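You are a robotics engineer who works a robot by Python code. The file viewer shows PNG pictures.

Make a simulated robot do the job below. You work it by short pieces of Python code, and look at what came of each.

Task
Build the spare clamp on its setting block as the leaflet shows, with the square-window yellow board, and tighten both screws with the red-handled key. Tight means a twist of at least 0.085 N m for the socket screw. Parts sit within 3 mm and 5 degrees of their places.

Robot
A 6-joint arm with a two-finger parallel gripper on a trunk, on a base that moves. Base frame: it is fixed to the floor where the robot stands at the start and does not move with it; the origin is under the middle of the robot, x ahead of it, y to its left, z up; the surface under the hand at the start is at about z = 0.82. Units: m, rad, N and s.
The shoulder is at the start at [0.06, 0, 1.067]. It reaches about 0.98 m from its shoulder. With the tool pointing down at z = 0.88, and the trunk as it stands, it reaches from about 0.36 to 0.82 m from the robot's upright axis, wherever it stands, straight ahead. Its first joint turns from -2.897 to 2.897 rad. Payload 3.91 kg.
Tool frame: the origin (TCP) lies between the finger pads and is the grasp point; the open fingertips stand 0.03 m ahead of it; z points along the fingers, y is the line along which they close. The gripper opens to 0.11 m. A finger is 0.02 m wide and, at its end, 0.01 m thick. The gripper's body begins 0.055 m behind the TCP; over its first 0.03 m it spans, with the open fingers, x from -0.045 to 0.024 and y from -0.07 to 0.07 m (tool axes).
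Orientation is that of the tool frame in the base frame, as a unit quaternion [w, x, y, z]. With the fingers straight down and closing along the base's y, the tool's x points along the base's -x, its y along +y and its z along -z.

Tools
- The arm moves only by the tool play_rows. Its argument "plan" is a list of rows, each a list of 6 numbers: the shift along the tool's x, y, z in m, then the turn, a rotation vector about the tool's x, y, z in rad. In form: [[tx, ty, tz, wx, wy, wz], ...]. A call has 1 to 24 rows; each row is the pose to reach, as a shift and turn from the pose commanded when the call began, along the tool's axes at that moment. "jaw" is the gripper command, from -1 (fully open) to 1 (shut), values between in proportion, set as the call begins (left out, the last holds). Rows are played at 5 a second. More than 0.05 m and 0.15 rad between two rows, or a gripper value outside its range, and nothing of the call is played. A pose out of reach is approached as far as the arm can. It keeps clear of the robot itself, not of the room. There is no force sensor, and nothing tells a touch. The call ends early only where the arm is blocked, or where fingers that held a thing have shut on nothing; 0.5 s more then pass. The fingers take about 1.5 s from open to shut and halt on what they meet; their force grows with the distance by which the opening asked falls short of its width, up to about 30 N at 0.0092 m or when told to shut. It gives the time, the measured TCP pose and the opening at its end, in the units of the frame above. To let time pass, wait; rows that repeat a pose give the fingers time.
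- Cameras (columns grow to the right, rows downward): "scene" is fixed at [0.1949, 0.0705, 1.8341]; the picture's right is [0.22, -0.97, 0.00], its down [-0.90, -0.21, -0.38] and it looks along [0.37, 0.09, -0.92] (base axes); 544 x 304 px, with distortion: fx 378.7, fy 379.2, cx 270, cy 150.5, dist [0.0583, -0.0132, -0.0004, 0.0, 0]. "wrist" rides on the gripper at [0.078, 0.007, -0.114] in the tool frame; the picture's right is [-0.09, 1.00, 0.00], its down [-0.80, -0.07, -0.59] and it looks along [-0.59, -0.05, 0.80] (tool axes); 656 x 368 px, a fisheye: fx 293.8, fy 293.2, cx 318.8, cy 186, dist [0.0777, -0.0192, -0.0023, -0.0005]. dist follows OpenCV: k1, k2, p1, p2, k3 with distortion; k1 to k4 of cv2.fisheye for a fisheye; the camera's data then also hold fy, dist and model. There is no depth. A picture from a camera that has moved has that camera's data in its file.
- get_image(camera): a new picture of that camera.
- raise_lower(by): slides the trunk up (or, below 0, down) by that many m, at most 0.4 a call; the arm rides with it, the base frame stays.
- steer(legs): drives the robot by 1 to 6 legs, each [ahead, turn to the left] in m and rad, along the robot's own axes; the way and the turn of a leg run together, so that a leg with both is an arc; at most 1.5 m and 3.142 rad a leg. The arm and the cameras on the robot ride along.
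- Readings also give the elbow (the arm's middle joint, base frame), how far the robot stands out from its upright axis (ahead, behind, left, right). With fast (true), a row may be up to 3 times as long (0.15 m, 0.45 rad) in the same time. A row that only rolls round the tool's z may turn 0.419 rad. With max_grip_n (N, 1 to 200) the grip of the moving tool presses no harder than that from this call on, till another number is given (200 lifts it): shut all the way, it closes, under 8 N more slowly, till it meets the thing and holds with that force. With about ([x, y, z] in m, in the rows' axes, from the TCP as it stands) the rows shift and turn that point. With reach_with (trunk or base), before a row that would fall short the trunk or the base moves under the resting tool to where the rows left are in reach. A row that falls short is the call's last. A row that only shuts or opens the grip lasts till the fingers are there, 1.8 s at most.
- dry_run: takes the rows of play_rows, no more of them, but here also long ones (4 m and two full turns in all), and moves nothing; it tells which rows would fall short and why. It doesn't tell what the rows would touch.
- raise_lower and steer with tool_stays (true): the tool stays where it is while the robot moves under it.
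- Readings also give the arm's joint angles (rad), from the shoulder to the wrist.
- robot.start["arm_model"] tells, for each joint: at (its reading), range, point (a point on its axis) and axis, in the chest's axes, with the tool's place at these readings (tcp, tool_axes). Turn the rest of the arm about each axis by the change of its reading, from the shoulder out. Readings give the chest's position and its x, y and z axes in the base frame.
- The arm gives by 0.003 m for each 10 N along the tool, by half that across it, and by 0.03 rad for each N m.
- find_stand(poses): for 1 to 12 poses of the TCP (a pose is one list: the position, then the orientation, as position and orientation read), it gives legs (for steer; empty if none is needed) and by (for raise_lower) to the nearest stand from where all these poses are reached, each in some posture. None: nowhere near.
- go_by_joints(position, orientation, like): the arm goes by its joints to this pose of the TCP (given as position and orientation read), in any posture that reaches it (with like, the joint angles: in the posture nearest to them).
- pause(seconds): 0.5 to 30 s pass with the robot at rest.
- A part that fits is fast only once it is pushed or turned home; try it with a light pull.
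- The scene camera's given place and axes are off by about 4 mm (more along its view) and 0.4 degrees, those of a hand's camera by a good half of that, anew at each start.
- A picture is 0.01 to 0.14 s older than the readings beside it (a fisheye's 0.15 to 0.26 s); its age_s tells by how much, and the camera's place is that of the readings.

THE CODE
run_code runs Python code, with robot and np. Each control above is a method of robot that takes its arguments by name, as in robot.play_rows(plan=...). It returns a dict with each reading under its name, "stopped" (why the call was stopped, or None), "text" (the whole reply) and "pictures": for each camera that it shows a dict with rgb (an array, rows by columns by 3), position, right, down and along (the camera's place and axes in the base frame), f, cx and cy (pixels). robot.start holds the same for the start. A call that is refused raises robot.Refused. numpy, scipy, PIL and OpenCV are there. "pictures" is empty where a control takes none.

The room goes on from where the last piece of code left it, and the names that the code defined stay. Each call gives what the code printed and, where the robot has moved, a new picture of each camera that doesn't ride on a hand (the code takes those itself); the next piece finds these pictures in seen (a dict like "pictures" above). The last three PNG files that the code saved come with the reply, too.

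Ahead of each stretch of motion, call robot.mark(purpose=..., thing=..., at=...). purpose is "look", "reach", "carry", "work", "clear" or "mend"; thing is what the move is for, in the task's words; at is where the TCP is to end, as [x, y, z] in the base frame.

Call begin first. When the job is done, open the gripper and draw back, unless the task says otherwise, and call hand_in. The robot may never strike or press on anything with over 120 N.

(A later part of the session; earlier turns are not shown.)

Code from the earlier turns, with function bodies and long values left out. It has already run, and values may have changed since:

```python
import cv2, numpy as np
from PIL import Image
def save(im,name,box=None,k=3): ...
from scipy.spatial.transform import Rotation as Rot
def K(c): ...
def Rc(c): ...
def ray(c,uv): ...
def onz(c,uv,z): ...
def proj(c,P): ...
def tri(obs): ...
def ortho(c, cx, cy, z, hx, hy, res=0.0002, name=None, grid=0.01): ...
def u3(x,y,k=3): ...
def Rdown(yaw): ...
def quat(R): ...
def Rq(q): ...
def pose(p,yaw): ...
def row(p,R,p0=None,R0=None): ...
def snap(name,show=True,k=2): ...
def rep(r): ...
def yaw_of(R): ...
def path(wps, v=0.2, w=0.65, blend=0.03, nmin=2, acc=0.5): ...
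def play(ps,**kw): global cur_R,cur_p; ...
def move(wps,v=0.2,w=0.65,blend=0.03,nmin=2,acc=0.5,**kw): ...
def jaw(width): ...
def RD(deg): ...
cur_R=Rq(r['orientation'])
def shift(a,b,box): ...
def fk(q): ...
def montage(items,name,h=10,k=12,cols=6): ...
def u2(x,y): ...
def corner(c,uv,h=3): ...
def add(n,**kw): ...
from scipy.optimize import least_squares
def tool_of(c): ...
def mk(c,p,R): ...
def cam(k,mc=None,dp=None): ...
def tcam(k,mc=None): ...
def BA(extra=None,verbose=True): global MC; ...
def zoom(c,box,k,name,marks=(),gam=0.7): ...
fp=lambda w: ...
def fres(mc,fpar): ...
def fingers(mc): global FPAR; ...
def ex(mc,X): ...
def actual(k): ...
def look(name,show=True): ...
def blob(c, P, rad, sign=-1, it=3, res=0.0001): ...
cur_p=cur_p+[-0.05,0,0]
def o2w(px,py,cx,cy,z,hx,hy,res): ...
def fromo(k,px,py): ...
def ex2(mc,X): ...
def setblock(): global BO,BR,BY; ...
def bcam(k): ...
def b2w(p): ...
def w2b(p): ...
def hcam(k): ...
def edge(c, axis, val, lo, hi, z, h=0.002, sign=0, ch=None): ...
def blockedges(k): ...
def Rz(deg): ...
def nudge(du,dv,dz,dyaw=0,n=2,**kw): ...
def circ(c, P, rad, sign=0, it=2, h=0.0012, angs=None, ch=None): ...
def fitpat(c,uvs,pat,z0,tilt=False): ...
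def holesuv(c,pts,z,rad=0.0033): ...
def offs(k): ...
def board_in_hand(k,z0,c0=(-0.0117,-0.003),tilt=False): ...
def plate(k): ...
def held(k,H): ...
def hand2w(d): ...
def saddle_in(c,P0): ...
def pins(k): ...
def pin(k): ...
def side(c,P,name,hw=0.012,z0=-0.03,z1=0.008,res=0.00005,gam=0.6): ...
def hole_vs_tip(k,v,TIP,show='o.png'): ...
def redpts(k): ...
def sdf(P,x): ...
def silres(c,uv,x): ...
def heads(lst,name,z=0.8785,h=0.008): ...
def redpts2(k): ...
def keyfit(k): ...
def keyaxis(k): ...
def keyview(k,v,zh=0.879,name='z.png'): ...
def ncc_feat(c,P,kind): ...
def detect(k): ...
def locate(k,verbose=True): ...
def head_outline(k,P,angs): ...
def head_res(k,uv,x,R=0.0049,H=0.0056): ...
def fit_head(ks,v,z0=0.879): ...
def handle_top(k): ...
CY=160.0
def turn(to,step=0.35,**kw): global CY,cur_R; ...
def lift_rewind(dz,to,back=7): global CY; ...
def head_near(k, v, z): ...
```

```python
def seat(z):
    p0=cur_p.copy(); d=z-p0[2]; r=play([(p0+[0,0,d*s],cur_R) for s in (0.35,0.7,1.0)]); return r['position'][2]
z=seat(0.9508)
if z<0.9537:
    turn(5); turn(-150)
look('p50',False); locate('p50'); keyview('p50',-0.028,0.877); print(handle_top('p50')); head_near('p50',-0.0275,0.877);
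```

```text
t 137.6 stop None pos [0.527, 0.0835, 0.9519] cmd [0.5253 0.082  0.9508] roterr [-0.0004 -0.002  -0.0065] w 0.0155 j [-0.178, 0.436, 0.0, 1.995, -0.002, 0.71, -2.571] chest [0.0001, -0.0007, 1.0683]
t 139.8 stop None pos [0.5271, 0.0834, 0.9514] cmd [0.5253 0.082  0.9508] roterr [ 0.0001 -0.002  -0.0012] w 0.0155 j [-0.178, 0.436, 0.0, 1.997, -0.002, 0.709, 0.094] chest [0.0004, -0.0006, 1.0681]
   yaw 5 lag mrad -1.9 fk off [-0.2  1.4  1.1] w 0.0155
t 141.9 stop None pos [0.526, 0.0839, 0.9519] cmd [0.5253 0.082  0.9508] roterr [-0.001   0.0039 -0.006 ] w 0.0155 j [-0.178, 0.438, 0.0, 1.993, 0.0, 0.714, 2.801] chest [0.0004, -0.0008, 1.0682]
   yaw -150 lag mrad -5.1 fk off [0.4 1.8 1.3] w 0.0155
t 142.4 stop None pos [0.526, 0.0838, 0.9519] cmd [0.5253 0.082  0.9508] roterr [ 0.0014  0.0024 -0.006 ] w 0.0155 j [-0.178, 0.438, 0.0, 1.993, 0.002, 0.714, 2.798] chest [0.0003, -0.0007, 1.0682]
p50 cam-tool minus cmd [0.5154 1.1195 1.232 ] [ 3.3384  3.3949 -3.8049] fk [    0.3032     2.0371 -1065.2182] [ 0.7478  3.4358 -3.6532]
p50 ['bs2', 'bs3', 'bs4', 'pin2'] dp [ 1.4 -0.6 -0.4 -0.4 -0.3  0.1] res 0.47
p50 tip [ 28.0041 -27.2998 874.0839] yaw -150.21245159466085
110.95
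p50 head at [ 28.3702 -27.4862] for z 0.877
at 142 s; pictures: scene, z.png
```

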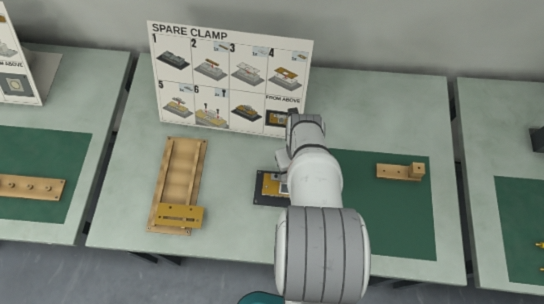

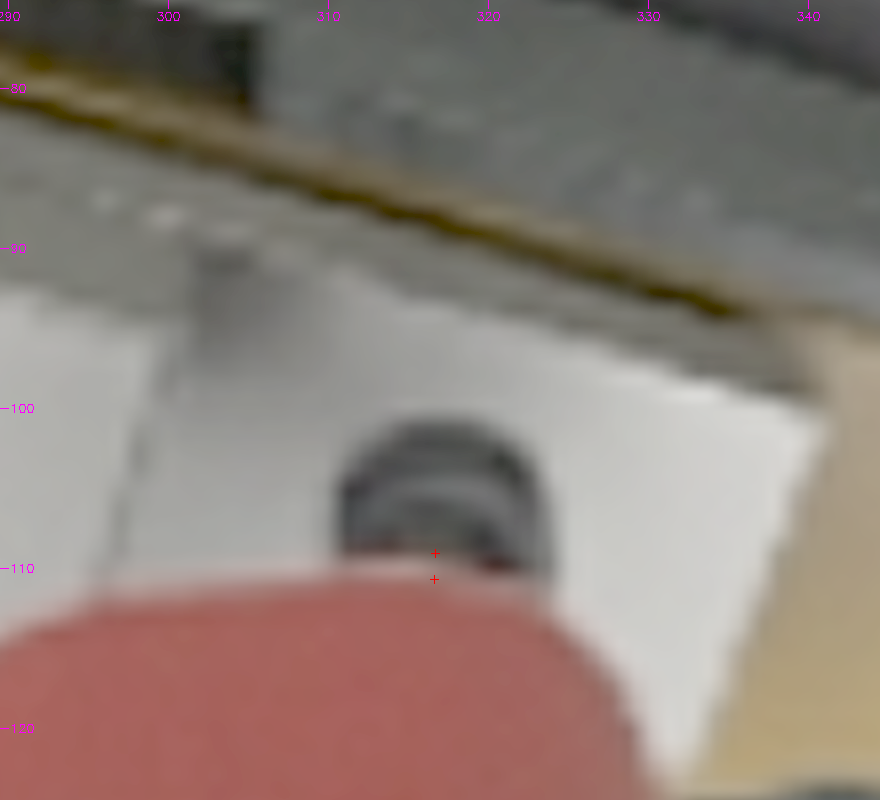

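```python
xf=fit_head(['p47','p48','p49','p50'],0.0288)
ims=[]
for k in ('p30','p47','p48','p49','p50'):
    x=fit_head([k],0.0288,xf[2])
    im=ortho(bcam(k),x[0],x[1],xf[2],0.006,0.006,0.00004).astype(float).mean(2); lo,hi=np.percentile(im,1),np.percentile(im[70:230,70:230],97)
    ims.append(np.clip((im-lo)/(hi*1.1-lo),0,1)*255)
Image.fromarray(np.hstack(ims).astype(np.uint8)).save('h.png')
ims=[]
for k,c0 in (('p26',0),('p27',0),('p28',0),('p29',0.0002),('p35',-0.0024)):
    im=ortho(hcam(k),0,c0,-0.022,0.006,0.006,0.00004).astype(float).mean(2); lo,hi=np.percentile(im,1),np.percentile(im[70:230,70:230],97)
    ims.append(np.clip((im-lo)/(hi*1.1-lo),0,1)*255)
Image.fromarray(np.hstack(ims).astype(np.uint8)).save('h2.png')
```

```text
head ['p47', 'p48', 'p49', 'p50'] [ 28.57  28.88 878.21   4.84] 0.13
head ['p30'] [ 28.7   28.4  878.21   4.93] 0.09
head ['p47'] [ 28.85  29.52 878.21   4.81] 0.12
head ['p48'] [ 28.55  28.95 878.21   4.84] 0.07
head ['p49'] [ 28.56  29.   878.21   4.8 ] 0.15
head ['p50'] [ 28.66  28.72 878.21   4.89] 0.07
at 142 s; pictures: h.png, h2.png
```

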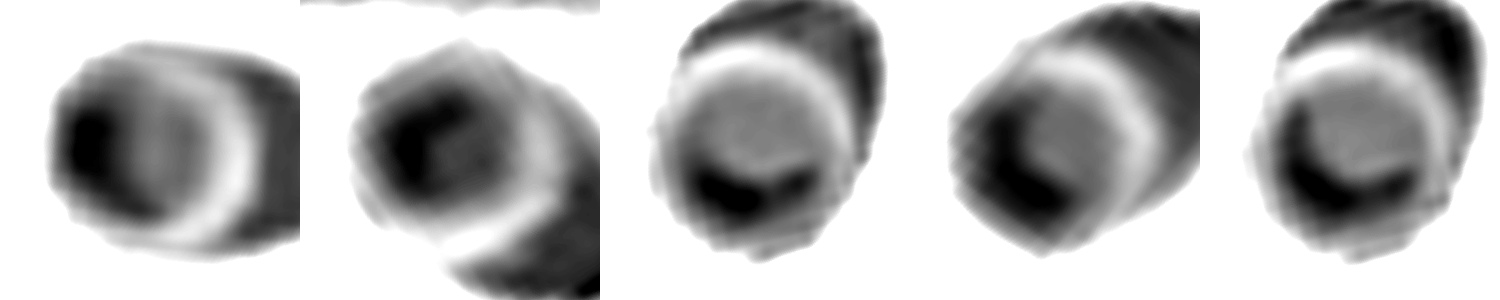

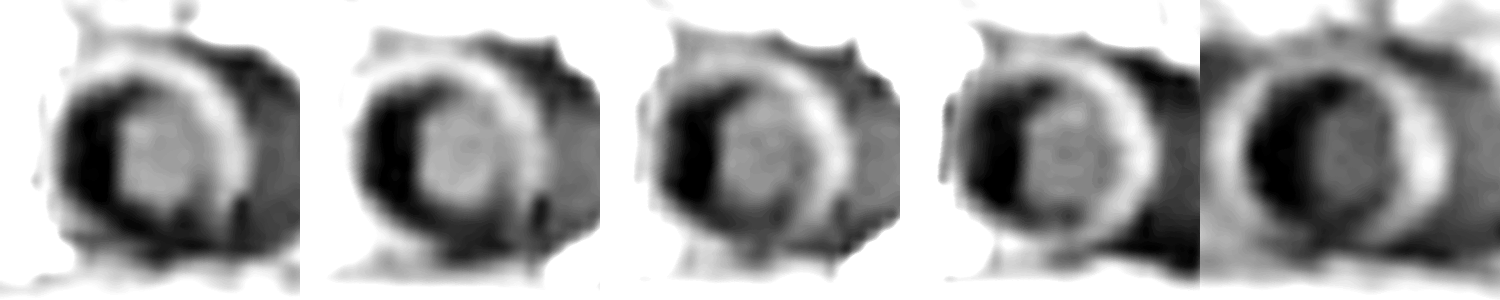

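```python
NEAR_XY=cur_p[:2].copy()
def hop(xy,z,to,back=7):
    global CY
    p0=cur_p.copy(); y0=CY+back; zt=0.970
    rows=[(p0+[0,0,0.0025],RD(y0)),(p0+[0,0,0.009],RD(y0))]
    n=16; w=np.ones(n); w[0]=w[-1]=0.4; w[1]=w[-2]=0.8; s=np.cumsum(w)/w.sum()
    sm=lambda t:(lambda u:u*u*(3-2*u))(np.clip(t,0,1))
    for i in range(n):
        t=(i+1)/n; a=sm((t-0.12)/0.72); zz=p0[2]+0.009+(zt-p0[2]-0.009)*np.sin(np.clip(t/0.2,0,1)*np.pi/2)+(z-zt)*sm((t-0.72)/0.28)
        rows.append((np.r_[p0[:2]+(np.array(xy)-p0[:2])*a,zz],RD(y0+(to-y0)*s[i])))
    plan=[list(map(float,np.r_[cur_R.T@(p-cur_p),0,0,-np.radians(y-CY)])) for (p,R),y in zip(rows,[y0,y0]+list(y0+(to-y0)*s))]
    r=robot.play_rows(plan=plan,fast=True); globals().update(cur_p=rows[-1][0],cur_R=rows[-1][1]); CY=to; return rep(r)
robot.mark(purpose='work',thing='far socket screw, with the red-handled key',at=[float(v) for v in b2w((0.0283,0.0288,0.950))])
hop(NEAR_XY+(BR@[0.0002,0.0561,0])[:2],0.9597,158)
look('p51',False); locate('p51'); keyview('p51',0.028,0.8785); print(handle_top('p51')); head_near('p51',0.0288,0.8785);
```

```text
t 146.4 stop None pos [0.5196, 0.1398, 0.9579] cmd [0.5183 0.1377 0.9597] roterr [-0.002   0.0004 -0.0065] w 0.0155 j [-0.297, 0.435, 0.0, 1.972, -0.003, 0.733, -2.452] chest [0.0006, -0.0006, 1.0681]
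t 146.9 stop None pos [0.5199, 0.1395, 0.9583] cmd [0.5183 0.1377 0.9597] roterr [-0.002   0.0004 -0.0045] w 0.0155 j [-0.297, 0.435, 0.0, 1.97, -0.003, 0.735, -2.454] chest [0.0006, -0.0007, 1.0681]
p51 cam-tool minus cmd [ 2.4801  2.1042 -0.8546] [-0.9755 -1.7281 -3.4743] fk [    0.5214     2.3242 -1066.4022] [-1.3772 -2.2578 -4.5263]
p51 ['bs1', 'bs4', 'pin1'] dp [-1.3 -0.5  0.  -0.5  0.1 -0.9] res 0.21
p51 tip [ 28.1494  29.485  881.3465] yaw 157.74953711757192
111.15
p51 head at [28.4886 28.7699] for z 0.8785
at 147 s; pictures: scene, z.png
```

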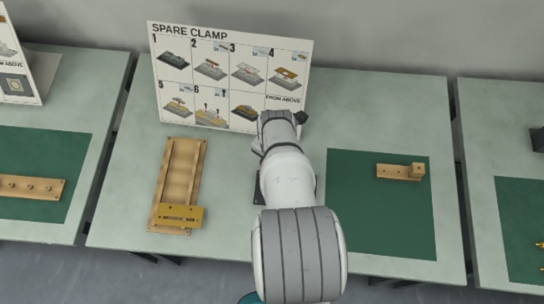

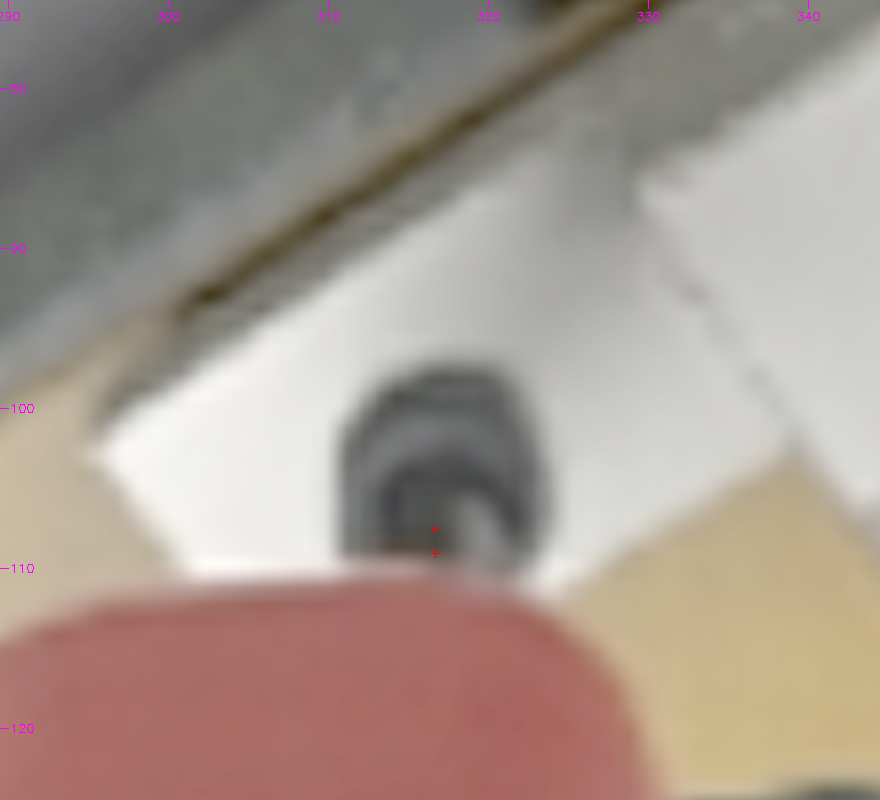

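```python
p0=cur_p+BR@np.array([0.0001,-0.0007,0])
r=play([(np.r_[p0[:2],z],cur_R) for z in (0.959,0.957,0.9545,0.9517)])
if r['position'][2]<0.9549:
    turn(-150,0.3)
look('p52',False); locate('p52'); keyview('p52',0.028,0.8775); print(handle_top('p52')); head_near('p52',0.0288,0.8775);
```

```text
t 147.8 stop None pos [0.5194, 0.1394, 0.954] cmd [0.5184 0.137  0.9517] roterr [-0.0004 -0.002  -0.0045] w 0.0155 j [-0.295, 0.445, 0.0, 1.974, -0.002, 0.721, -2.456] chest [0.0004, -0.0007, 1.0682]
t 152.0 stop None pos [0.5184, 0.1377, 0.9531] cmd [0.5184 0.137  0.9517] roterr [-0.0033 -0.003  -0.0079] w 0.0155 j [-0.295, 0.447, 0.0, 1.976, -0.005, 0.719, 2.923] chest [0.0005, -0.0007, 1.0682]
   yaw -150 lag mrad -6.4 fk off [-0.1  1.6  0.7] w 0.0155
t 152.5 stop None pos [0.5184, 0.1377, 0.9531] cmd [0.5184 0.137  0.9517] roterr [-0.0033 -0.003  -0.0099] w 0.0155 j [-0.295, 0.447, 0.0, 1.976, -0.005, 0.719, 2.925] chest [0.0005, -0.0007, 1.0682]
p52 cam-tool minus cmd [0.8471 1.0092 0.7266] [-1.917  -0.5124 -8.9183] fk [   -0.0509     1.6199 -1065.7989] [-3.1908 -0.7281 -8.3755]
p52 ['bs2', 'bs3', 'bs4', 'pin1', 'pin2'] dp [ 0.8 -0.3  0.1 -0.4 -0.5 -0.2] res 0.39
p52 tip [ 28.3887  27.8771 875.0224] yaw -150.52431899732056
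111.05
p52 head at [28.5757 27.9209] for z 0.8775
at 152 s; pictures: scene, z.png
```

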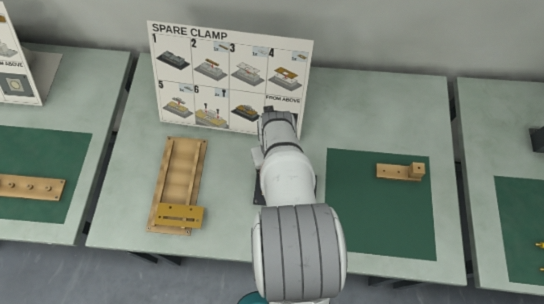

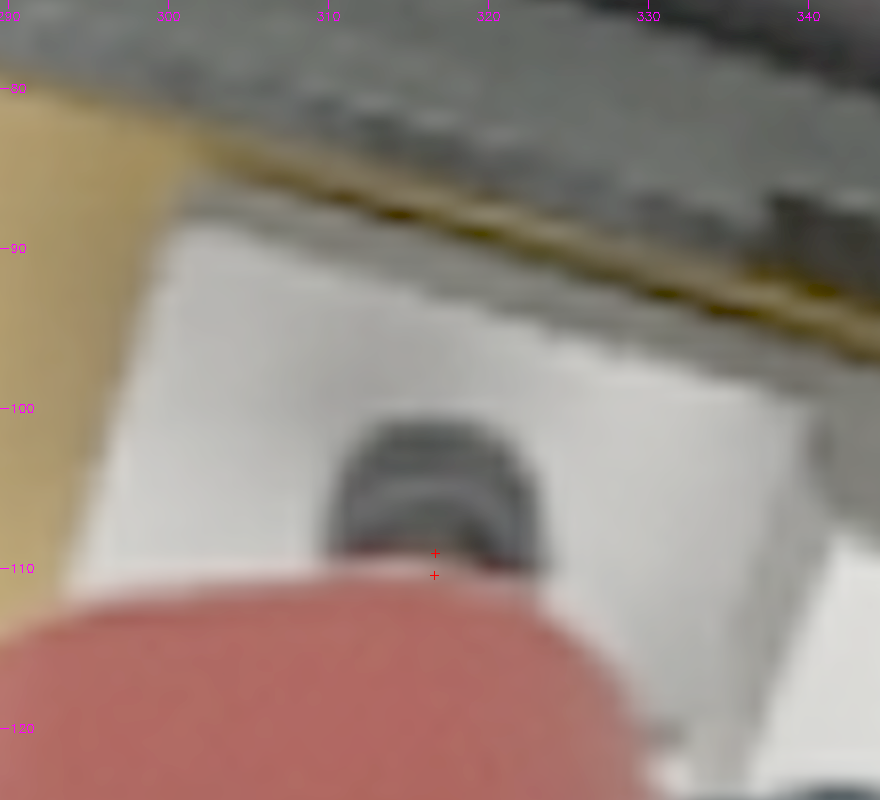

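```python
NP=[52]
def check(v,zh,show=False):
    NP[0]+=1; k='p%d'%NP[0]; look(k,False); locate(k); t=keyview(k,v,zh); h=head_near(k,v,zh); print('handle',handle_top(k)); return k,t,h
def reseat(v,zh,zcmd,bias=(0,0)):
    k,t,h=check(v,zh); e=h-t[:2]; print('err',e*1000)
    assert np.abs(e).max()<0.002
    e=np.where(np.abs(e)>0.00035,e*0.7,0)+np.array(bias)/1000
    p0=cur_p+BR@np.r_[e,0]; d=zcmd-p0[2]
    r=play([(p0+[0,0,d*s],cur_R) for s in (0.15,0.45,0.75,1.0)]); return r['position'][2]
lift_rewind(7,158)
z=reseat(0.0285,0.8775,0.9505)
if z<0.9537: turn(-150)
check(0.0285,0.8765);
print(fit_head(['p51','p52','p53','p54'],-0.0275,0.877))
```

```text
t 153.1 stop None pos [0.5199, 0.1384, 0.9572] cmd [0.5184 0.137  0.9587] roterr [-0.0038 -0.0013 -0.0048] w 0.0155 j [-0.295, 0.438, 0.0, 1.972, -0.005, 0.731, 2.8] chest [0.0005, -0.0007, 1.0681]
t 156.4 stop None pos [0.5186, 0.1384, 0.9587] cmd [0.5184 0.137  0.9587] roterr [ 0.      0.     -0.0065] w 0.0155 j [-0.293, 0.438, 0.0, 1.97, 0.0, 0.735, -2.457] chest [0.0006, -0.0006, 1.0681]
   yaw 158 lag mrad -7.8 fk off [ 0.5  1.5 -0.3] w 0.0155
t 156.9 stop None pos [0.5186, 0.1386, 0.959] cmd [0.5184 0.137  0.9587] roterr [ 0.      0.     -0.0085] w 0.0155 j [-0.293, 0.438, 0.0, 1.969, 0.0, 0.735, -2.456] chest [0.0006, -0.0006, 1.0681]
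p53 cam-tool minus cmd [2.7067 0.8475 0.7127] [ 0.8621 -0.2612 -8.5618] fk [    0.8946     1.6014 -1066.5655] [-0.0442  0.2484 -8.7504]
p53 ['bs1', 'bs4', 'pin1'] dp [-0.6  0.2 -0.9 -0.1 -0.   0. ] res 0.22
p53 tip [ 29.0027  28.2551 880.9633] yaw 157.50964445497382
p53 head at [28.4495 28.0716] for z 0.8775
handle 111.05
err [-0.5532 -0.1835]
t 157.9 stop None pos [0.5189, 0.138, 0.953] cmd [0.5181 0.1369 0.9505] roterr [ 0.002  -0.0004 -0.0085] w 0.0155 j [-0.291, 0.449, 0.0, 1.974, 0.002, 0.719, -2.457] chest [0.0003, 0.0, 1.0669]
t 161.7 stop None pos [0.5193, 0.139, 0.9517] cmd [0.5181 0.1369 0.9505] roterr [-0.0023 -0.0068 -0.0036] w 0.0155 j [-0.297, 0.445, 0.0, 1.981, -0.007, 0.709, 2.923] chest [0.0008, 0.0001, 1.0668]
   yaw -150 lag mrad -2.8 fk off [0.1 2.3 1.5] w 0.0155
t 162.2 stop None pos [0.5192, 0.139, 0.9517] cmd [0.5181 0.1369 0.9505] roterr [-0.0004 -0.0063 -0.0036] w 0.0155 j [-0.297, 0.445, 0.0, 1.983, -0.007, 0.709, 2.925] chest [0.0008, 0.0001, 1.0668]
p54 cam-tool minus cmd [2.3418 0.4845 0.884 ] [-1.3395 -7.9494 -6.9877] fk [   -0.7627     2.0652 -1065.54  ] [-2.9235 -5.8852 -4.8367]
p54 ['bs2', 'bs3', 'bs4', 'pin1', 'pin2'] dp [-1.   0.2  0.2 -0.1 -0.1  0.1] res 0.46
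p54 tip [ 28.1488  27.8501 874.0694] yaw -150.39477566345312
p54 head at [28.3852 27.7284] for z 0.8765
handle 111.0
head ['p51', 'p52', 'p53', 'p54'] [ 28.49 -28.09 877.41   4.77] 0.15
[ 0.0285 -0.0281  0.8774  0.0048]
at 162 s; pictures: scene, z.png
```

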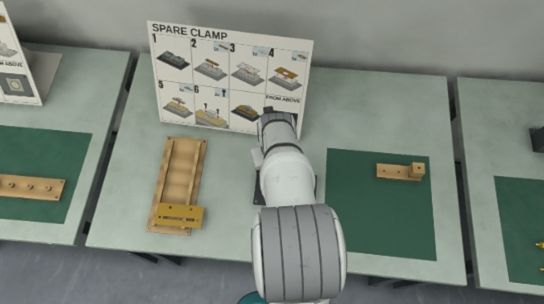

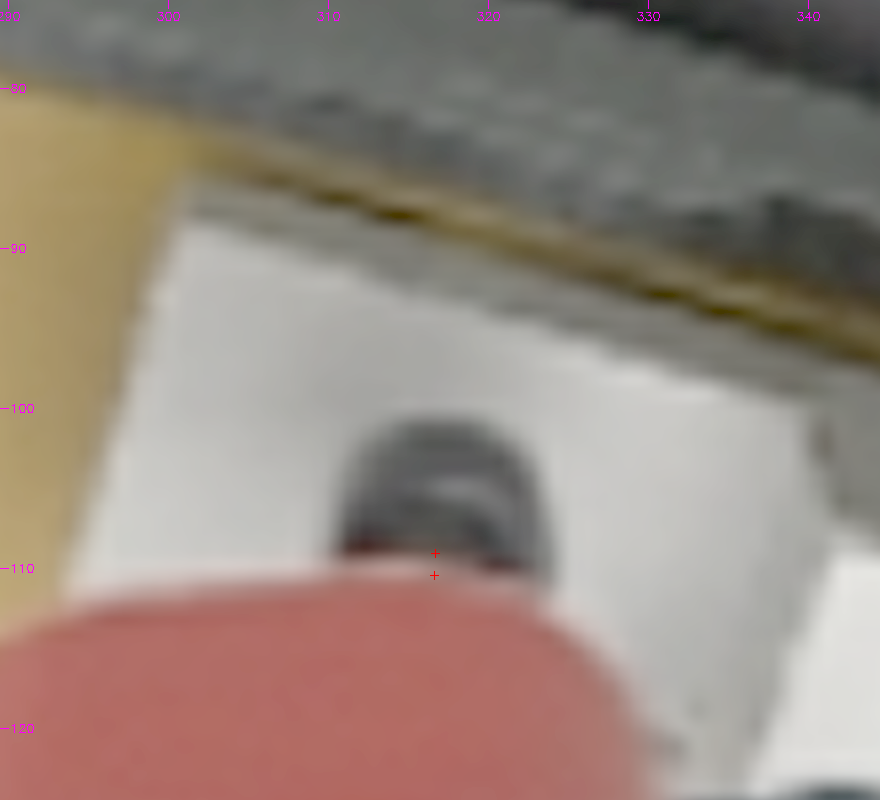

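```python
def run_until(steps,**kw):
    for to in steps:
        lag,r=turn(to,**kw); kw={}
        if r['stopped'] or lag>1.5 or r['gripper_width']>0.0160: return True
    return False
lift_rewind(7,158)
z=reseat(0.028,0.8767,0.9495)
if z<0.9528: print('resist',run_until([70,25,-20,-65,-110,-150],max_grip_n=14))
check(0.028,0.8758);
```

```text
t 163.0 stop None pos [0.5184, 0.1385, 0.9557] cmd [0.5181 0.1369 0.9575] roterr [-0.0025 -0.0051 -0.0067] w 0.0155 j [-0.295, 0.435, 0.0, 1.979, -0.005, 0.724, 2.801] chest [0.0008, 0.0008, 1.0666]
t 166.3 stop None pos [0.5198, 0.139, 0.9563] cmd [0.5181 0.1369 0.9575] roterr [-0.0059  0.0011 -0.0085] w 0.0155 j [-0.295, 0.44, 0.0, 1.972, -0.007, 0.733, -2.447] chest [0.0007, 0.0007, 1.0666]
   yaw 158 lag mrad -10.5 fk off [ 0.2  1.3 -0.6] w 0.0155
t 166.8 stop None pos [0.5193, 0.1386, 0.9572] cmd [0.5181 0.1369 0.9575] roterr [-0.0079  0.0015 -0.0085] w 0.0155 j [-0.295, 0.438, 0.0, 1.97, -0.007, 0.735, -2.449] chest [0.0007, 0.0007, 1.0666]
p55 cam-tool minus cmd [1.9653 1.9955 0.9372] [-5.4422  0.4297 -7.3339] fk [    0.8478     1.5178 -1065.6391] [-4.8212 -0.1911 -8.5544]
p55 ['bs1', 'bs4', 'pin1'] dp [ 0.  -0.7 -1.2 -0.3 -0.1 -0.2] res 0.14
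p55 tip [ 28.4209  27.9814 879.7737] yaw 157.56825449612037
p55 head at [27.7131 28.0004] for z 0.8767
handle 111.15
err [-0.7079  0.0191]
t 167.7 stop None pos [0.5189, 0.1381, 0.9522] cmd [0.5176 0.1369 0.9495] roterr [-0.0043 -0.0012 -0.0085] w 0.0155 j [-0.297, 0.447, 0.0, 1.979, -0.007, 0.714, -2.449] chest [0.0004, 0.0006, 1.0668]
t 169.3 stop None pos [0.5185, 0.1378, 0.9513] cmd [0.5176 0.1369 0.9495] roterr [ 0.0029 -0.0077  0.0009] w 0.0155 j [-0.293, 0.445, 0.0, 1.983, -0.002, 0.709, -0.927] chest [0.0004, 0.0006, 1.0667]
   yaw 70 lag mrad -0.3 fk off [0.1 0.9 2. ] w 0.0155
t 170.4 stop None pos [0.5188, 0.138, 0.9512] cmd [0.5176 0.1369 0.9495] roterr [ 0.0004 -0.002  -0.0007] w 0.0155 j [-0.293, 0.449, 0.0, 1.977, -0.002, 0.716, -0.138] chest [0.0007, 0.0005, 1.0681]
   yaw 25 lag mrad -4.0 fk off [0.9 1.2 1.7] w 0.0155
t 171.5 stop None pos [0.5187, 0.1383, 0.9511] cmd [0.5176 0.1369 0.9495] roterr [0.     0.     0.0013] w 0.0155 j [-0.295, 0.449, 0.0, 1.976, -0.003, 0.717, 0.646] chest [0.0008, 0.0005, 1.0681]
   yaw -20 lag mrad 0.2 fk off [0.9 2.1 1.9] w 0.0155
t 172.7 stop None pos [0.5192, 0.1394, 0.9512] cmd [0.5176 0.1369 0.9495] roterr [-0.0034  0.0021 -0.0016] w 0.0155 j [-0.295, 0.45, 0.0, 1.974, -0.003, 0.721, 1.435] chest [0.001, 0.0005, 1.0681]
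   yaw -65 lag mrad -3.4 fk off [0.9 2.1 2. ] w 0.0155
t 173.8 stop None pos [0.5193, 0.1389, 0.9511] cmd [0.5176 0.1369 0.9495] roterr [ 0.0033  0.0023 -0.0091] w 0.0155 j [-0.291, 0.45, 0.0, 1.976, 0.003, 0.716, 2.217] chest [0.001, 0.0006, 1.0681]
   yaw -110 lag mrad -8.5 fk off [1.3 1.  1.5] w 0.0155
t 174.7 stop None pos [0.5194, 0.1389, 0.9509] cmd [0.5176 0.1369 0.9495] roterr [-0.0005  0.0019 -0.0016] w 0.0155 j [-0.293, 0.45, 0.0, 1.976, 0.0, 0.719, 2.915] chest [0.001, 0.0006, 1.0681]
   yaw -150 lag mrad -4.1 fk off [0.6 1.4 1.5] w 0.0155
resist False
t 175.2 stop None pos [0.5194, 0.139, 0.9509] cmd [0.5176 0.1369 0.9495] roterr [-0.0005  0.0019 -0.006 ] w 0.0155 j [-0.293, 0.45, 0.0, 1.976, 0.0, 0.719, 2.916] chest [0.001, 0.0005, 1.0681]
p56 cam-tool minus cmd [ 1.3746 -0.3672  1.2028] [-0.6152  2.5715 -2.7312] fk [    0.5743     1.3631 -1065.0365] [-0.9183  3.1182 -5.1388]
p56 ['bs2', 'bs3', 'bs4', 'pin1', 'pin2'] dp [ 1.1  0.9  0.  -0.3 -0.6 -0.7] res 0.4
p56 tip [ 28.0054  27.7356 873.2464] yaw -150.1961453377385
p56 head at [28.0701 27.9356] for z 0.8758
handle 111.05
at 175 s; pictures: scene, z.png
```

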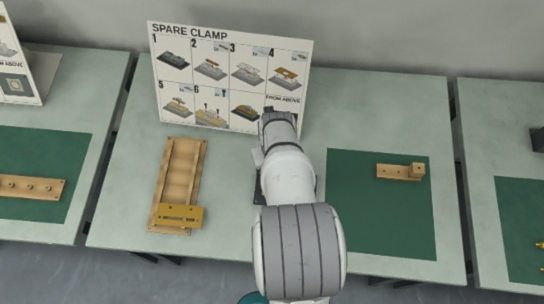

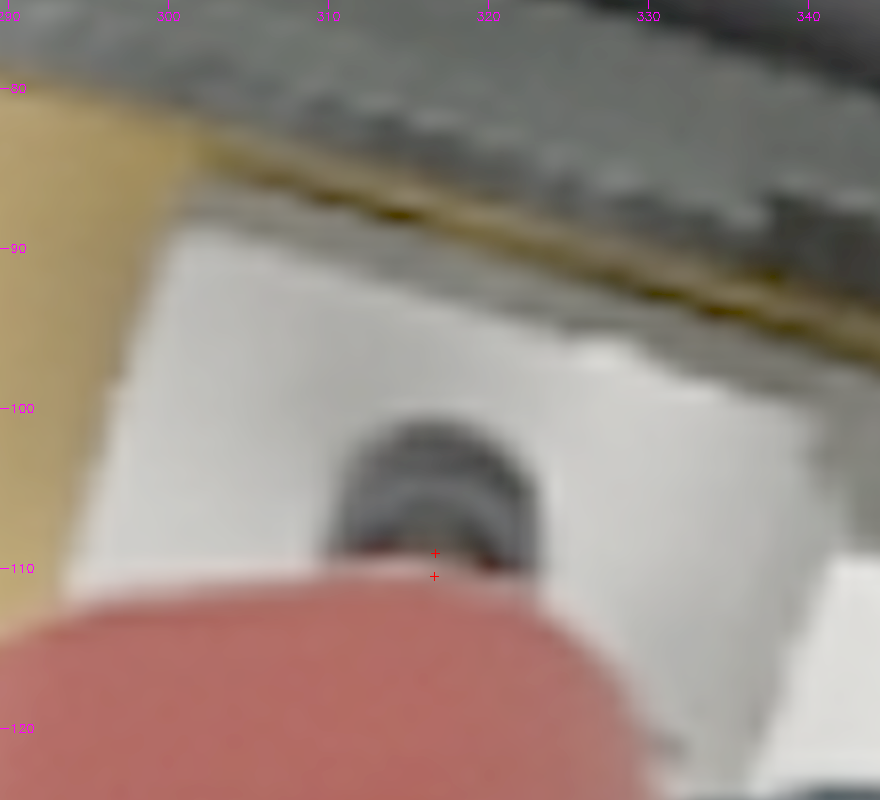

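```python
def run_until(steps,**kw):
    for to in steps:
        lag,r=turn(to,0.3,**kw); kw={}
        if r['stopped'] or lag>3.5 or r['gripper_width']>0.0157: return True
    return False
lift_rewind(7,158)
z=reseat(0.028,0.8758,0.9488)
if z<0.9521: print('resist',run_until([120,90,60,30,0,-30,-60,-90,-120,-150]))
check(0.028,0.8754);
```

```text
t 176.1 stop None pos [0.519, 0.1392, 0.9574] cmd [0.5176 0.1369 0.9565] roterr [-0.0032  0.0032 -0.0048] w 0.0155 j [-0.293, 0.44, 0.0, 1.972, -0.002, 0.731, 2.794] chest [0.0011, 0.0005, 1.068]
t 179.4 stop None pos [0.5179, 0.1388, 0.9546] cmd [0.5176 0.1369 0.9565] roterr [-0.0008 -0.0039 -0.0065] w 0.0155 j [-0.297, 0.44, 0.0, 1.977, -0.005, 0.723, -2.45] chest [0.0012, 0.0006, 1.068]
   yaw 158 lag mrad -7.0 fk off [ 0.1  2.5 -1. ] w 0.0155
t 179.9 stop None pos [0.518, 0.1388, 0.9551] cmd [0.5176 0.1369 0.9565] roterr [-0.0027 -0.0035 -0.0065] w 0.0155 j [-0.297, 0.44, 0.0, 1.977, -0.005, 0.724, -2.452] chest [0.0012, 0.0006, 1.068]
p57 cam-tool minus cmd [ 1.5287  1.4199 -1.0864] [-2.1683 -1.5762 -5.7272] fk [   -0.1269     2.4319 -1067.5217] [-2.9134 -1.6901 -5.007 ]
p57 ['bs1', 'bs4', 'pin1'] dp [-0.1  0.  -0.2 -0.3 -0.1 -0.5] res 0.24
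p57 tip [ 27.6232  28.4878 877.7049] yaw 157.6416490786306
p57 head at [27.5607 28.338 ] for z 0.8758
handle 111.15
err [-0.0625 -0.1497]
t 180.8 stop None pos [0.5193, 0.1391, 0.9509] cmd [0.5176 0.1369 0.9488] roterr [-0.0027 -0.0035 -0.0065] w 0.0155 j [-0.297, 0.449, 0.0, 1.979, -0.003, 0.712, -2.45] chest [0.0008, 0.0004, 1.0682]
t 182.1 stop None pos [0.5186, 0.138, 0.9502] cmd [0.5176 0.1369 0.9488] roterr [ 0.0015 -0.0055 -0.0062] w 0.0155 j [-0.293, 0.445, 0.0, 1.984, 0.0, 0.707, -1.796] chest [0.001, 0.0005, 1.068]
   yaw 120 lag mrad -5.5 fk off [-0.1  1.2  2.4] w 0.0155
t 182.9 stop None pos [0.519, 0.1383, 0.9501] cmd [0.5176 0.1369 0.9488] roterr [-0.0028  0.      0.    ] w 0.0155 j [-0.293, 0.449, 0.0, 1.979, -0.002, 0.716, -1.274] chest [0.001, 0.0005, 1.0681]
   yaw 90 lag mrad -2.4 fk off [-0.   0.9  1.8] w 0.0155
t 183.8 stop None pos [0.5187, 0.1384, 0.95] cmd [0.5176 0.1369 0.9488] roterr [-0.0017 -0.001  -0.0027] w 0.0155 j [-0.295, 0.449, 0.0, 1.981, -0.002, 0.71, -0.749] chest [0.0008, 0.0005, 1.0681]
   yaw 60 lag mrad -1.8 fk off [0.  1.9 1.3] w 0.0155
t 184.6 stop None pos [0.5184, 0.1388, 0.9509] cmd [0.5176 0.1369 0.9488] roterr [-0.0014 -0.0024  0.0003] w 0.0155 j [-0.295, 0.449, 0.0, 1.981, -0.003, 0.71, -0.227] chest [0.0009, 0.0005, 1.068]
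   yaw 30 lag mrad 0.5 fk off [0.1 1.8 1.3] w 0.0155
t 185.5 stop None pos [0.5186, 0.1384, 0.9508] cmd [0.5176 0.1369 0.9488] roterr [-0.002 -0.002 -0.002] w 0.0155 j [-0.293, 0.449, 0.0, 1.981, -0.002, 0.712, 0.298] chest [0.0009, 0.0005, 1.068]
   yaw 0 lag mrad -3.6 fk off [-0.1  0.9  1.3] w 0.0155
t 186.3 stop None pos [0.5185, 0.1386, 0.9507] cmd [0.5176 0.1369 0.9488] roterr [-0.0019  0.0005 -0.0047] w 0.0155 j [-0.295, 0.45, 0.0, 1.979, -0.002, 0.712, 0.826] chest [0.0008, 0.0005, 1.0681]
   yaw -30 lag mrad -6.0 fk off [0.4 2.1 1.3] w 0.0155
t 187.0 stop None pos [0.5185, 0.1388, 0.9506] cmd [0.5176 0.1369 0.9488] roterr [-0.0007  0.0027 -0.0045] w 0.0155 j [-0.295, 0.45, 0.0, 1.979, -0.002, 0.714, 1.346] chest [0.0009, 0.0005, 1.068]
   yaw -60 lag mrad -2.4 fk off [0.  1.9 1.3] w 0.0155
t 187.8 stop None pos [0.5187, 0.139, 0.9505] cmd [0.5176 0.1369 0.9488] roterr [-0.      0.0028 -0.0014] w 0.0155 j [-0.295, 0.45, 0.0, 1.977, 0.0, 0.716, 1.868] chest [0.001, 0.0005, 1.0681]
   yaw -90 lag mrad -2.3 fk off [0.4 2.3 1.9] w 0.0155
t 188.6 stop None pos [0.5189, 0.1391, 0.9505] cmd [0.5176 0.1369 0.9488] roterr [ 0.0007  0.0027 -0.0017] w 0.0155 j [-0.293, 0.452, 0.0, 1.977, 0.002, 0.716, 2.389] chest [0.001, 0.0005, 1.0681]
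   yaw -120 lag mrad -3.2 fk off [0.4 1.6 0.9] w 0.0155
t 189.4 stop None pos [0.5187, 0.139, 0.9504] cmd [0.5176 0.1369 0.9488] roterr [ 0.0005 -0.0019 -0.0016] w 0.0155 j [-0.293, 0.449, 0.0, 1.983, 0.002, 0.707, 2.913] chest [0.0011, 0.0005, 1.0681]
   yaw -150 lag mrad -3.7 fk off [-0.1  1.4  0.7] w 0.0155
resist False
t 189.9 stop None pos [0.5187, 0.139, 0.9504] cmd [0.5176 0.1369 0.9488] roterr [ 0.001  -0.0039 -0.006 ] w 0.0155 j [-0.293, 0.449, 0.0, 1.981, 0.002, 0.709, 2.916] chest [0.001, 0.0005, 1.0681]
p58 cam-tool minus cmd [2.4262 1.4959 1.3977] [ 3.0531 -2.866  -4.8018] fk [    0.3694     1.5799 -1065.2122] [ 2.0757 -2.2422 -6.6559]
p58 ['bs2', 'bs3', 'bs4', 'pin1', 'pin2'] dp [-0.7 -0.4 -0.4 -0.5 -0.2 -0.4] res 0.4
p58 tip [ 27.8168  28.5903 872.3303] yaw -150.2969302390849
p58 head at [27.8516 28.0631] for z 0.8754
handle 111.1
at 190 s; pictures: scene, z.png
```

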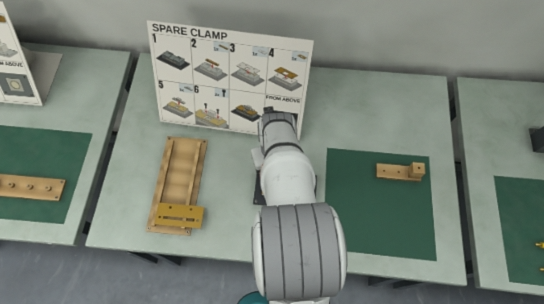

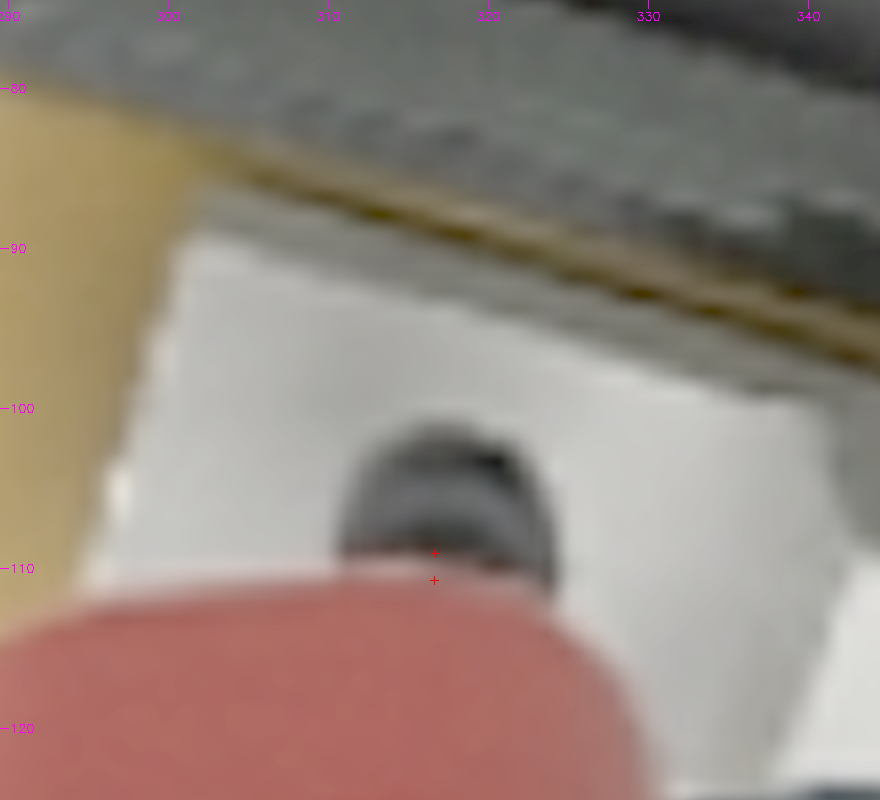

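```python
lift_rewind(7,158)
z=reseat(0.028,0.875,0.9482)
if z<0.9515: print('resist',run_until([125,100,75,50,25,0]))
check(0.028,0.875);
```

```text
t 190.8 stop None pos [0.519, 0.138, 0.9551] cmd [0.5176 0.1369 0.9558] roterr [ 0.0038  0.0013 -0.0048] w 0.0155 j [-0.293, 0.44, 0.0, 1.977, 0.003, 0.723, 2.791] chest [0.0009, -0.0001, 1.0658]
t 193.9 stop None pos [0.5175, 0.1383, 0.9563] cmd [0.5176 0.1369 0.9558] roterr [ 0.0008 -0.0063 -0.0085] w 0.0155 j [-0.293, 0.438, 0.0, 1.977, -0.002, 0.723, -2.456] chest [0.0006, -0.0002, 1.0659]
   yaw 158 lag mrad -7.3 fk off [0.7 1.1 0.6] w 0.0155
t 194.4 stop None pos [0.5181, 0.1387, 0.9554] cmd [0.5176 0.1369 0.9558] roterr [ 0.0012 -0.0043 -0.0065] w 0.0155 j [-0.295, 0.44, 0.0, 1.977, -0.002, 0.723, -2.456] chest [0.0008, -0.0001, 1.0658]
p59 cam-tool minus cmd [ 1.4601  2.0548 -1.6709] [ 0.42   -1.2374 -4.8662] fk [    0.2275     1.9659 -1066.8224] [-0.7237 -2.0528 -5.2533]
p59 ['bs1', 'bs4', 'pin1'] dp [-0.  -1.   1.  -0.5 -0.1 -0.9] res 0.43
p59 tip [ 27.5602  28.3114 877.6723] yaw 157.6675660405178
p59 head at [27.5163 28.2816] for z 0.875
handle 111.15
err [-0.0438 -0.0298]
t 195.4 stop None pos [0.5193, 0.1395, 0.9493] cmd [0.5176 0.1369 0.9482] roterr [ 0.0008 -0.0063 -0.0065] w 0.0155 j [-0.293, 0.449, 0.0, 1.983, -0.002, 0.707, -2.456] chest [0.0006, -0.0002, 1.0659]
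t 196.3 stop None pos [0.5193, 0.1395, 0.9492] cmd [0.5176 0.1369 0.9482] roterr [-0.0009 -0.0018 -0.0049] w 0.0155 j [-0.293, 0.449, 0.0, 1.981, -0.002, 0.709, -1.883] chest [0.0006, -0.0002, 1.0659]
   yaw 125 lag mrad -4.3 fk off [0.5 1.1 1.9] w 0.0155
t 197.0 stop None pos [0.5192, 0.1395, 0.9491] cmd [0.5176 0.1369 0.9482] roterr [ 0.0015 -0.0013 -0.0004] w 0.0155 j [-0.293, 0.449, 0.0, 1.981, -0.002, 0.709, -1.449] chest [0.0006, -0.0002, 1.0659]
   yaw 100 lag mrad -1.9 fk off [0.5 1.1 1.9] w 0.0155
t 197.8 stop None pos [0.5191, 0.1395, 0.949] cmd [0.5176 0.1369 0.9482] roterr [ 0.0008 -0.0044  0.0008] w 0.0155 j [-0.293, 0.45, 0.0, 1.981, -0.002, 0.707, -1.016] chest [0.0004, -0.0002, 1.0659]
   yaw 75 lag mrad 1.4 fk off [0.8 1.1 1.4] w 0.0155
t 198.9 stop None pos [0.5191, 0.1396, 0.949] cmd [0.5176 0.1369 0.9482] roterr [-0.0018 -0.0008 -0.0035] w 0.0155 j [-0.293, 0.45, 0.0, 1.981, -0.002, 0.709, -0.576] chest [0.0006, -0.0002, 1.0658]
   yaw 50 lag mrad -2.3 fk off [0.4 1.  1.4] w 0.0155
t 199.6 stop None pos [0.5191, 0.1397, 0.9489] cmd [0.5176 0.1369 0.9482] roterr [ 0.0004 -0.002  -0.0007] w 0.0155 j [-0.293, 0.45, 0.0, 1.981, 0.0, 0.709, -0.141] chest [0.0006, -0.0002, 1.0659]
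   yaw 25 lag mrad -2.5 fk off [0.3 1.3 1.4] w 0.0155
t 200.4 stop None pos [0.5198, 0.14, 0.9489] cmd [0.5176 0.1369 0.9482] roterr [ 0.     0.    -0.002] w 0.0155 j [-0.293, 0.452, 0.0, 1.977, 0.0, 0.712, 0.297] chest [0.0005, -0.0002, 1.0659]
   yaw 0 lag mrad -4.1 fk off [1.3 1.6 1.5] w 0.0155
resist False
t 200.9 stop None pos [0.5198, 0.1399, 0.9489] cmd [0.5176 0.1369 0.9482] roterr [ 0.     0.    -0.002] w 0.0155 j [-0.293, 0.452, 0.0, 1.977, 0.0, 0.712, 0.297] chest [0.0005, -0.0002, 1.0659]
p60 cam-tool minus cmd [2.8628 0.6322 0.4503] [-1.9179 -0.4727 -3.4658] fk [    1.2533     1.5958 -1064.967 ] [ 0.2456 -0.7087 -4.1332]
p60 ['bs1', 'bs4', 'pin1', 'pin2'] dp [-0.   0.8  0.4  0.1 -0.2 -0.8] res 0.31
p60 tip [ 28.5432  27.9648 871.5709] yaw -0.24577315594142374
p60 head at [28.7538 28.0507] for z 0.875
handle 111.1
at 201 s; pictures: scene, z.png
```

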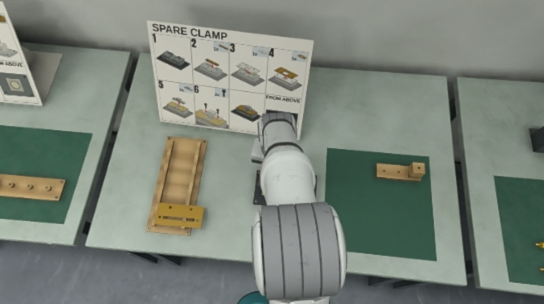

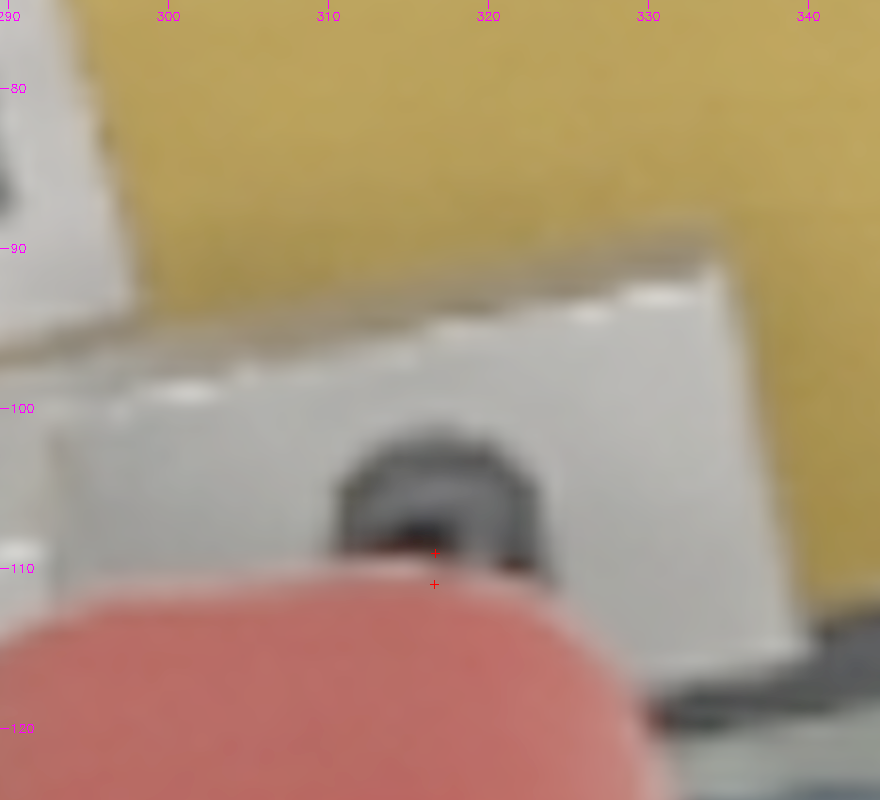

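```python
print('resist',run_until([-30,-60,-90,-120,-150]))
k,t,h=check(0.028,0.875)
ortho(bcam(k),0.012,0,0.869,0.04,0.07,0.0001,'o.png',0.005);
```

```text
t 201.8 stop None pos [0.5195, 0.14, 0.9489] cmd [0.5176 0.1369 0.9482] roterr [ 0.0028 -0.0049 -0.0047] w 0.0155 j [-0.295, 0.449, 0.0, 1.983, -0.002, 0.705, 0.822] chest [0.0006, -0.0002, 1.0659]
   yaw -30 lag mrad -2.0 fk off [0.1 2.  1.3] w 0.0155
t 202.5 stop None pos [0.5193, 0.1378, 0.9495] cmd [0.5176 0.1369 0.9482] roterr [-0.0013 -0.0062 -0.0045] w 0.0155 j [-0.295, 0.449, 0.0, 1.983, -0.003, 0.705, 1.347] chest [0.0006, -0.0002, 1.0659]
   yaw -60 lag mrad -2.7 fk off [0.2 1.9 1.3] w 0.0155
t 203.4 stop None pos [0.5195, 0.1382, 0.9494] cmd [0.5176 0.1369 0.9482] roterr [-0.0014 -0.0042 -0.0042] w 0.0155 j [-0.297, 0.45, 0.0, 1.981, -0.003, 0.707, 1.876] chest [0.0006, -0.0002, 1.0659]
   yaw -90 lag mrad -6.1 fk off [0.3 2.9 1.4] w 0.0155
t 204.1 stop None pos [0.5196, 0.1391, 0.9498] cmd [0.5176 0.1369 0.9482] roterr [-0.0007 -0.0027  0.0045] w 0.0155 j [-0.295, 0.452, 0.0, 1.977, -0.003, 0.71, 2.389] chest [0.0007, -0.0001, 1.0659]
   yaw -120 lag mrad 2.5 fk off [1.5 2.2 1.5] w 0.0155
t 205.2 stop None pos [0.5195, 0.1391, 0.9497] cmd [0.5176 0.1369 0.9482] roterr [-0.0019 -0.0005  0.0047] w 0.0165 j [-0.295, 0.452, 0.0, 1.979, -0.003, 0.71, 2.911] chest [0.0008, -0.0002, 1.0659]
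   yaw -150 lag mrad 4.1 fk off [0.6 2.  1. ] w 0.0165
resist True
t 205.7 stop None pos [0.5194, 0.1391, 0.9497] cmd [0.5176 0.1369 0.9482] roterr [-0.0019 -0.0005  0.0022] w 0.0165 j [-0.295, 0.452, 0.0, 1.979, -0.003, 0.71, 2.911] chest [0.0008, -0.0002, 1.0659]
p61 cam-tool minus cmd [2.2288 0.9963 0.1572] [-1.0707 -2.5298  5.539 ] fk [    0.6354     1.9629 -1065.5073] [-1.6277 -1.2759  4.1349]
p61 ['bs2', 'bs3', 'bs4', 'pin1', 'pin2'] dp [-0.2 -0.3  0.6  0.2 -0.2 -0.9] res 0.74
p61 tip [ 27.9691  27.8523 871.4574] yaw -149.73205178813723
p61 head at [28.4938 27.7124] for z 0.875
handle 110.1
at 206 s; pictures: scene, z.png, o.png
```

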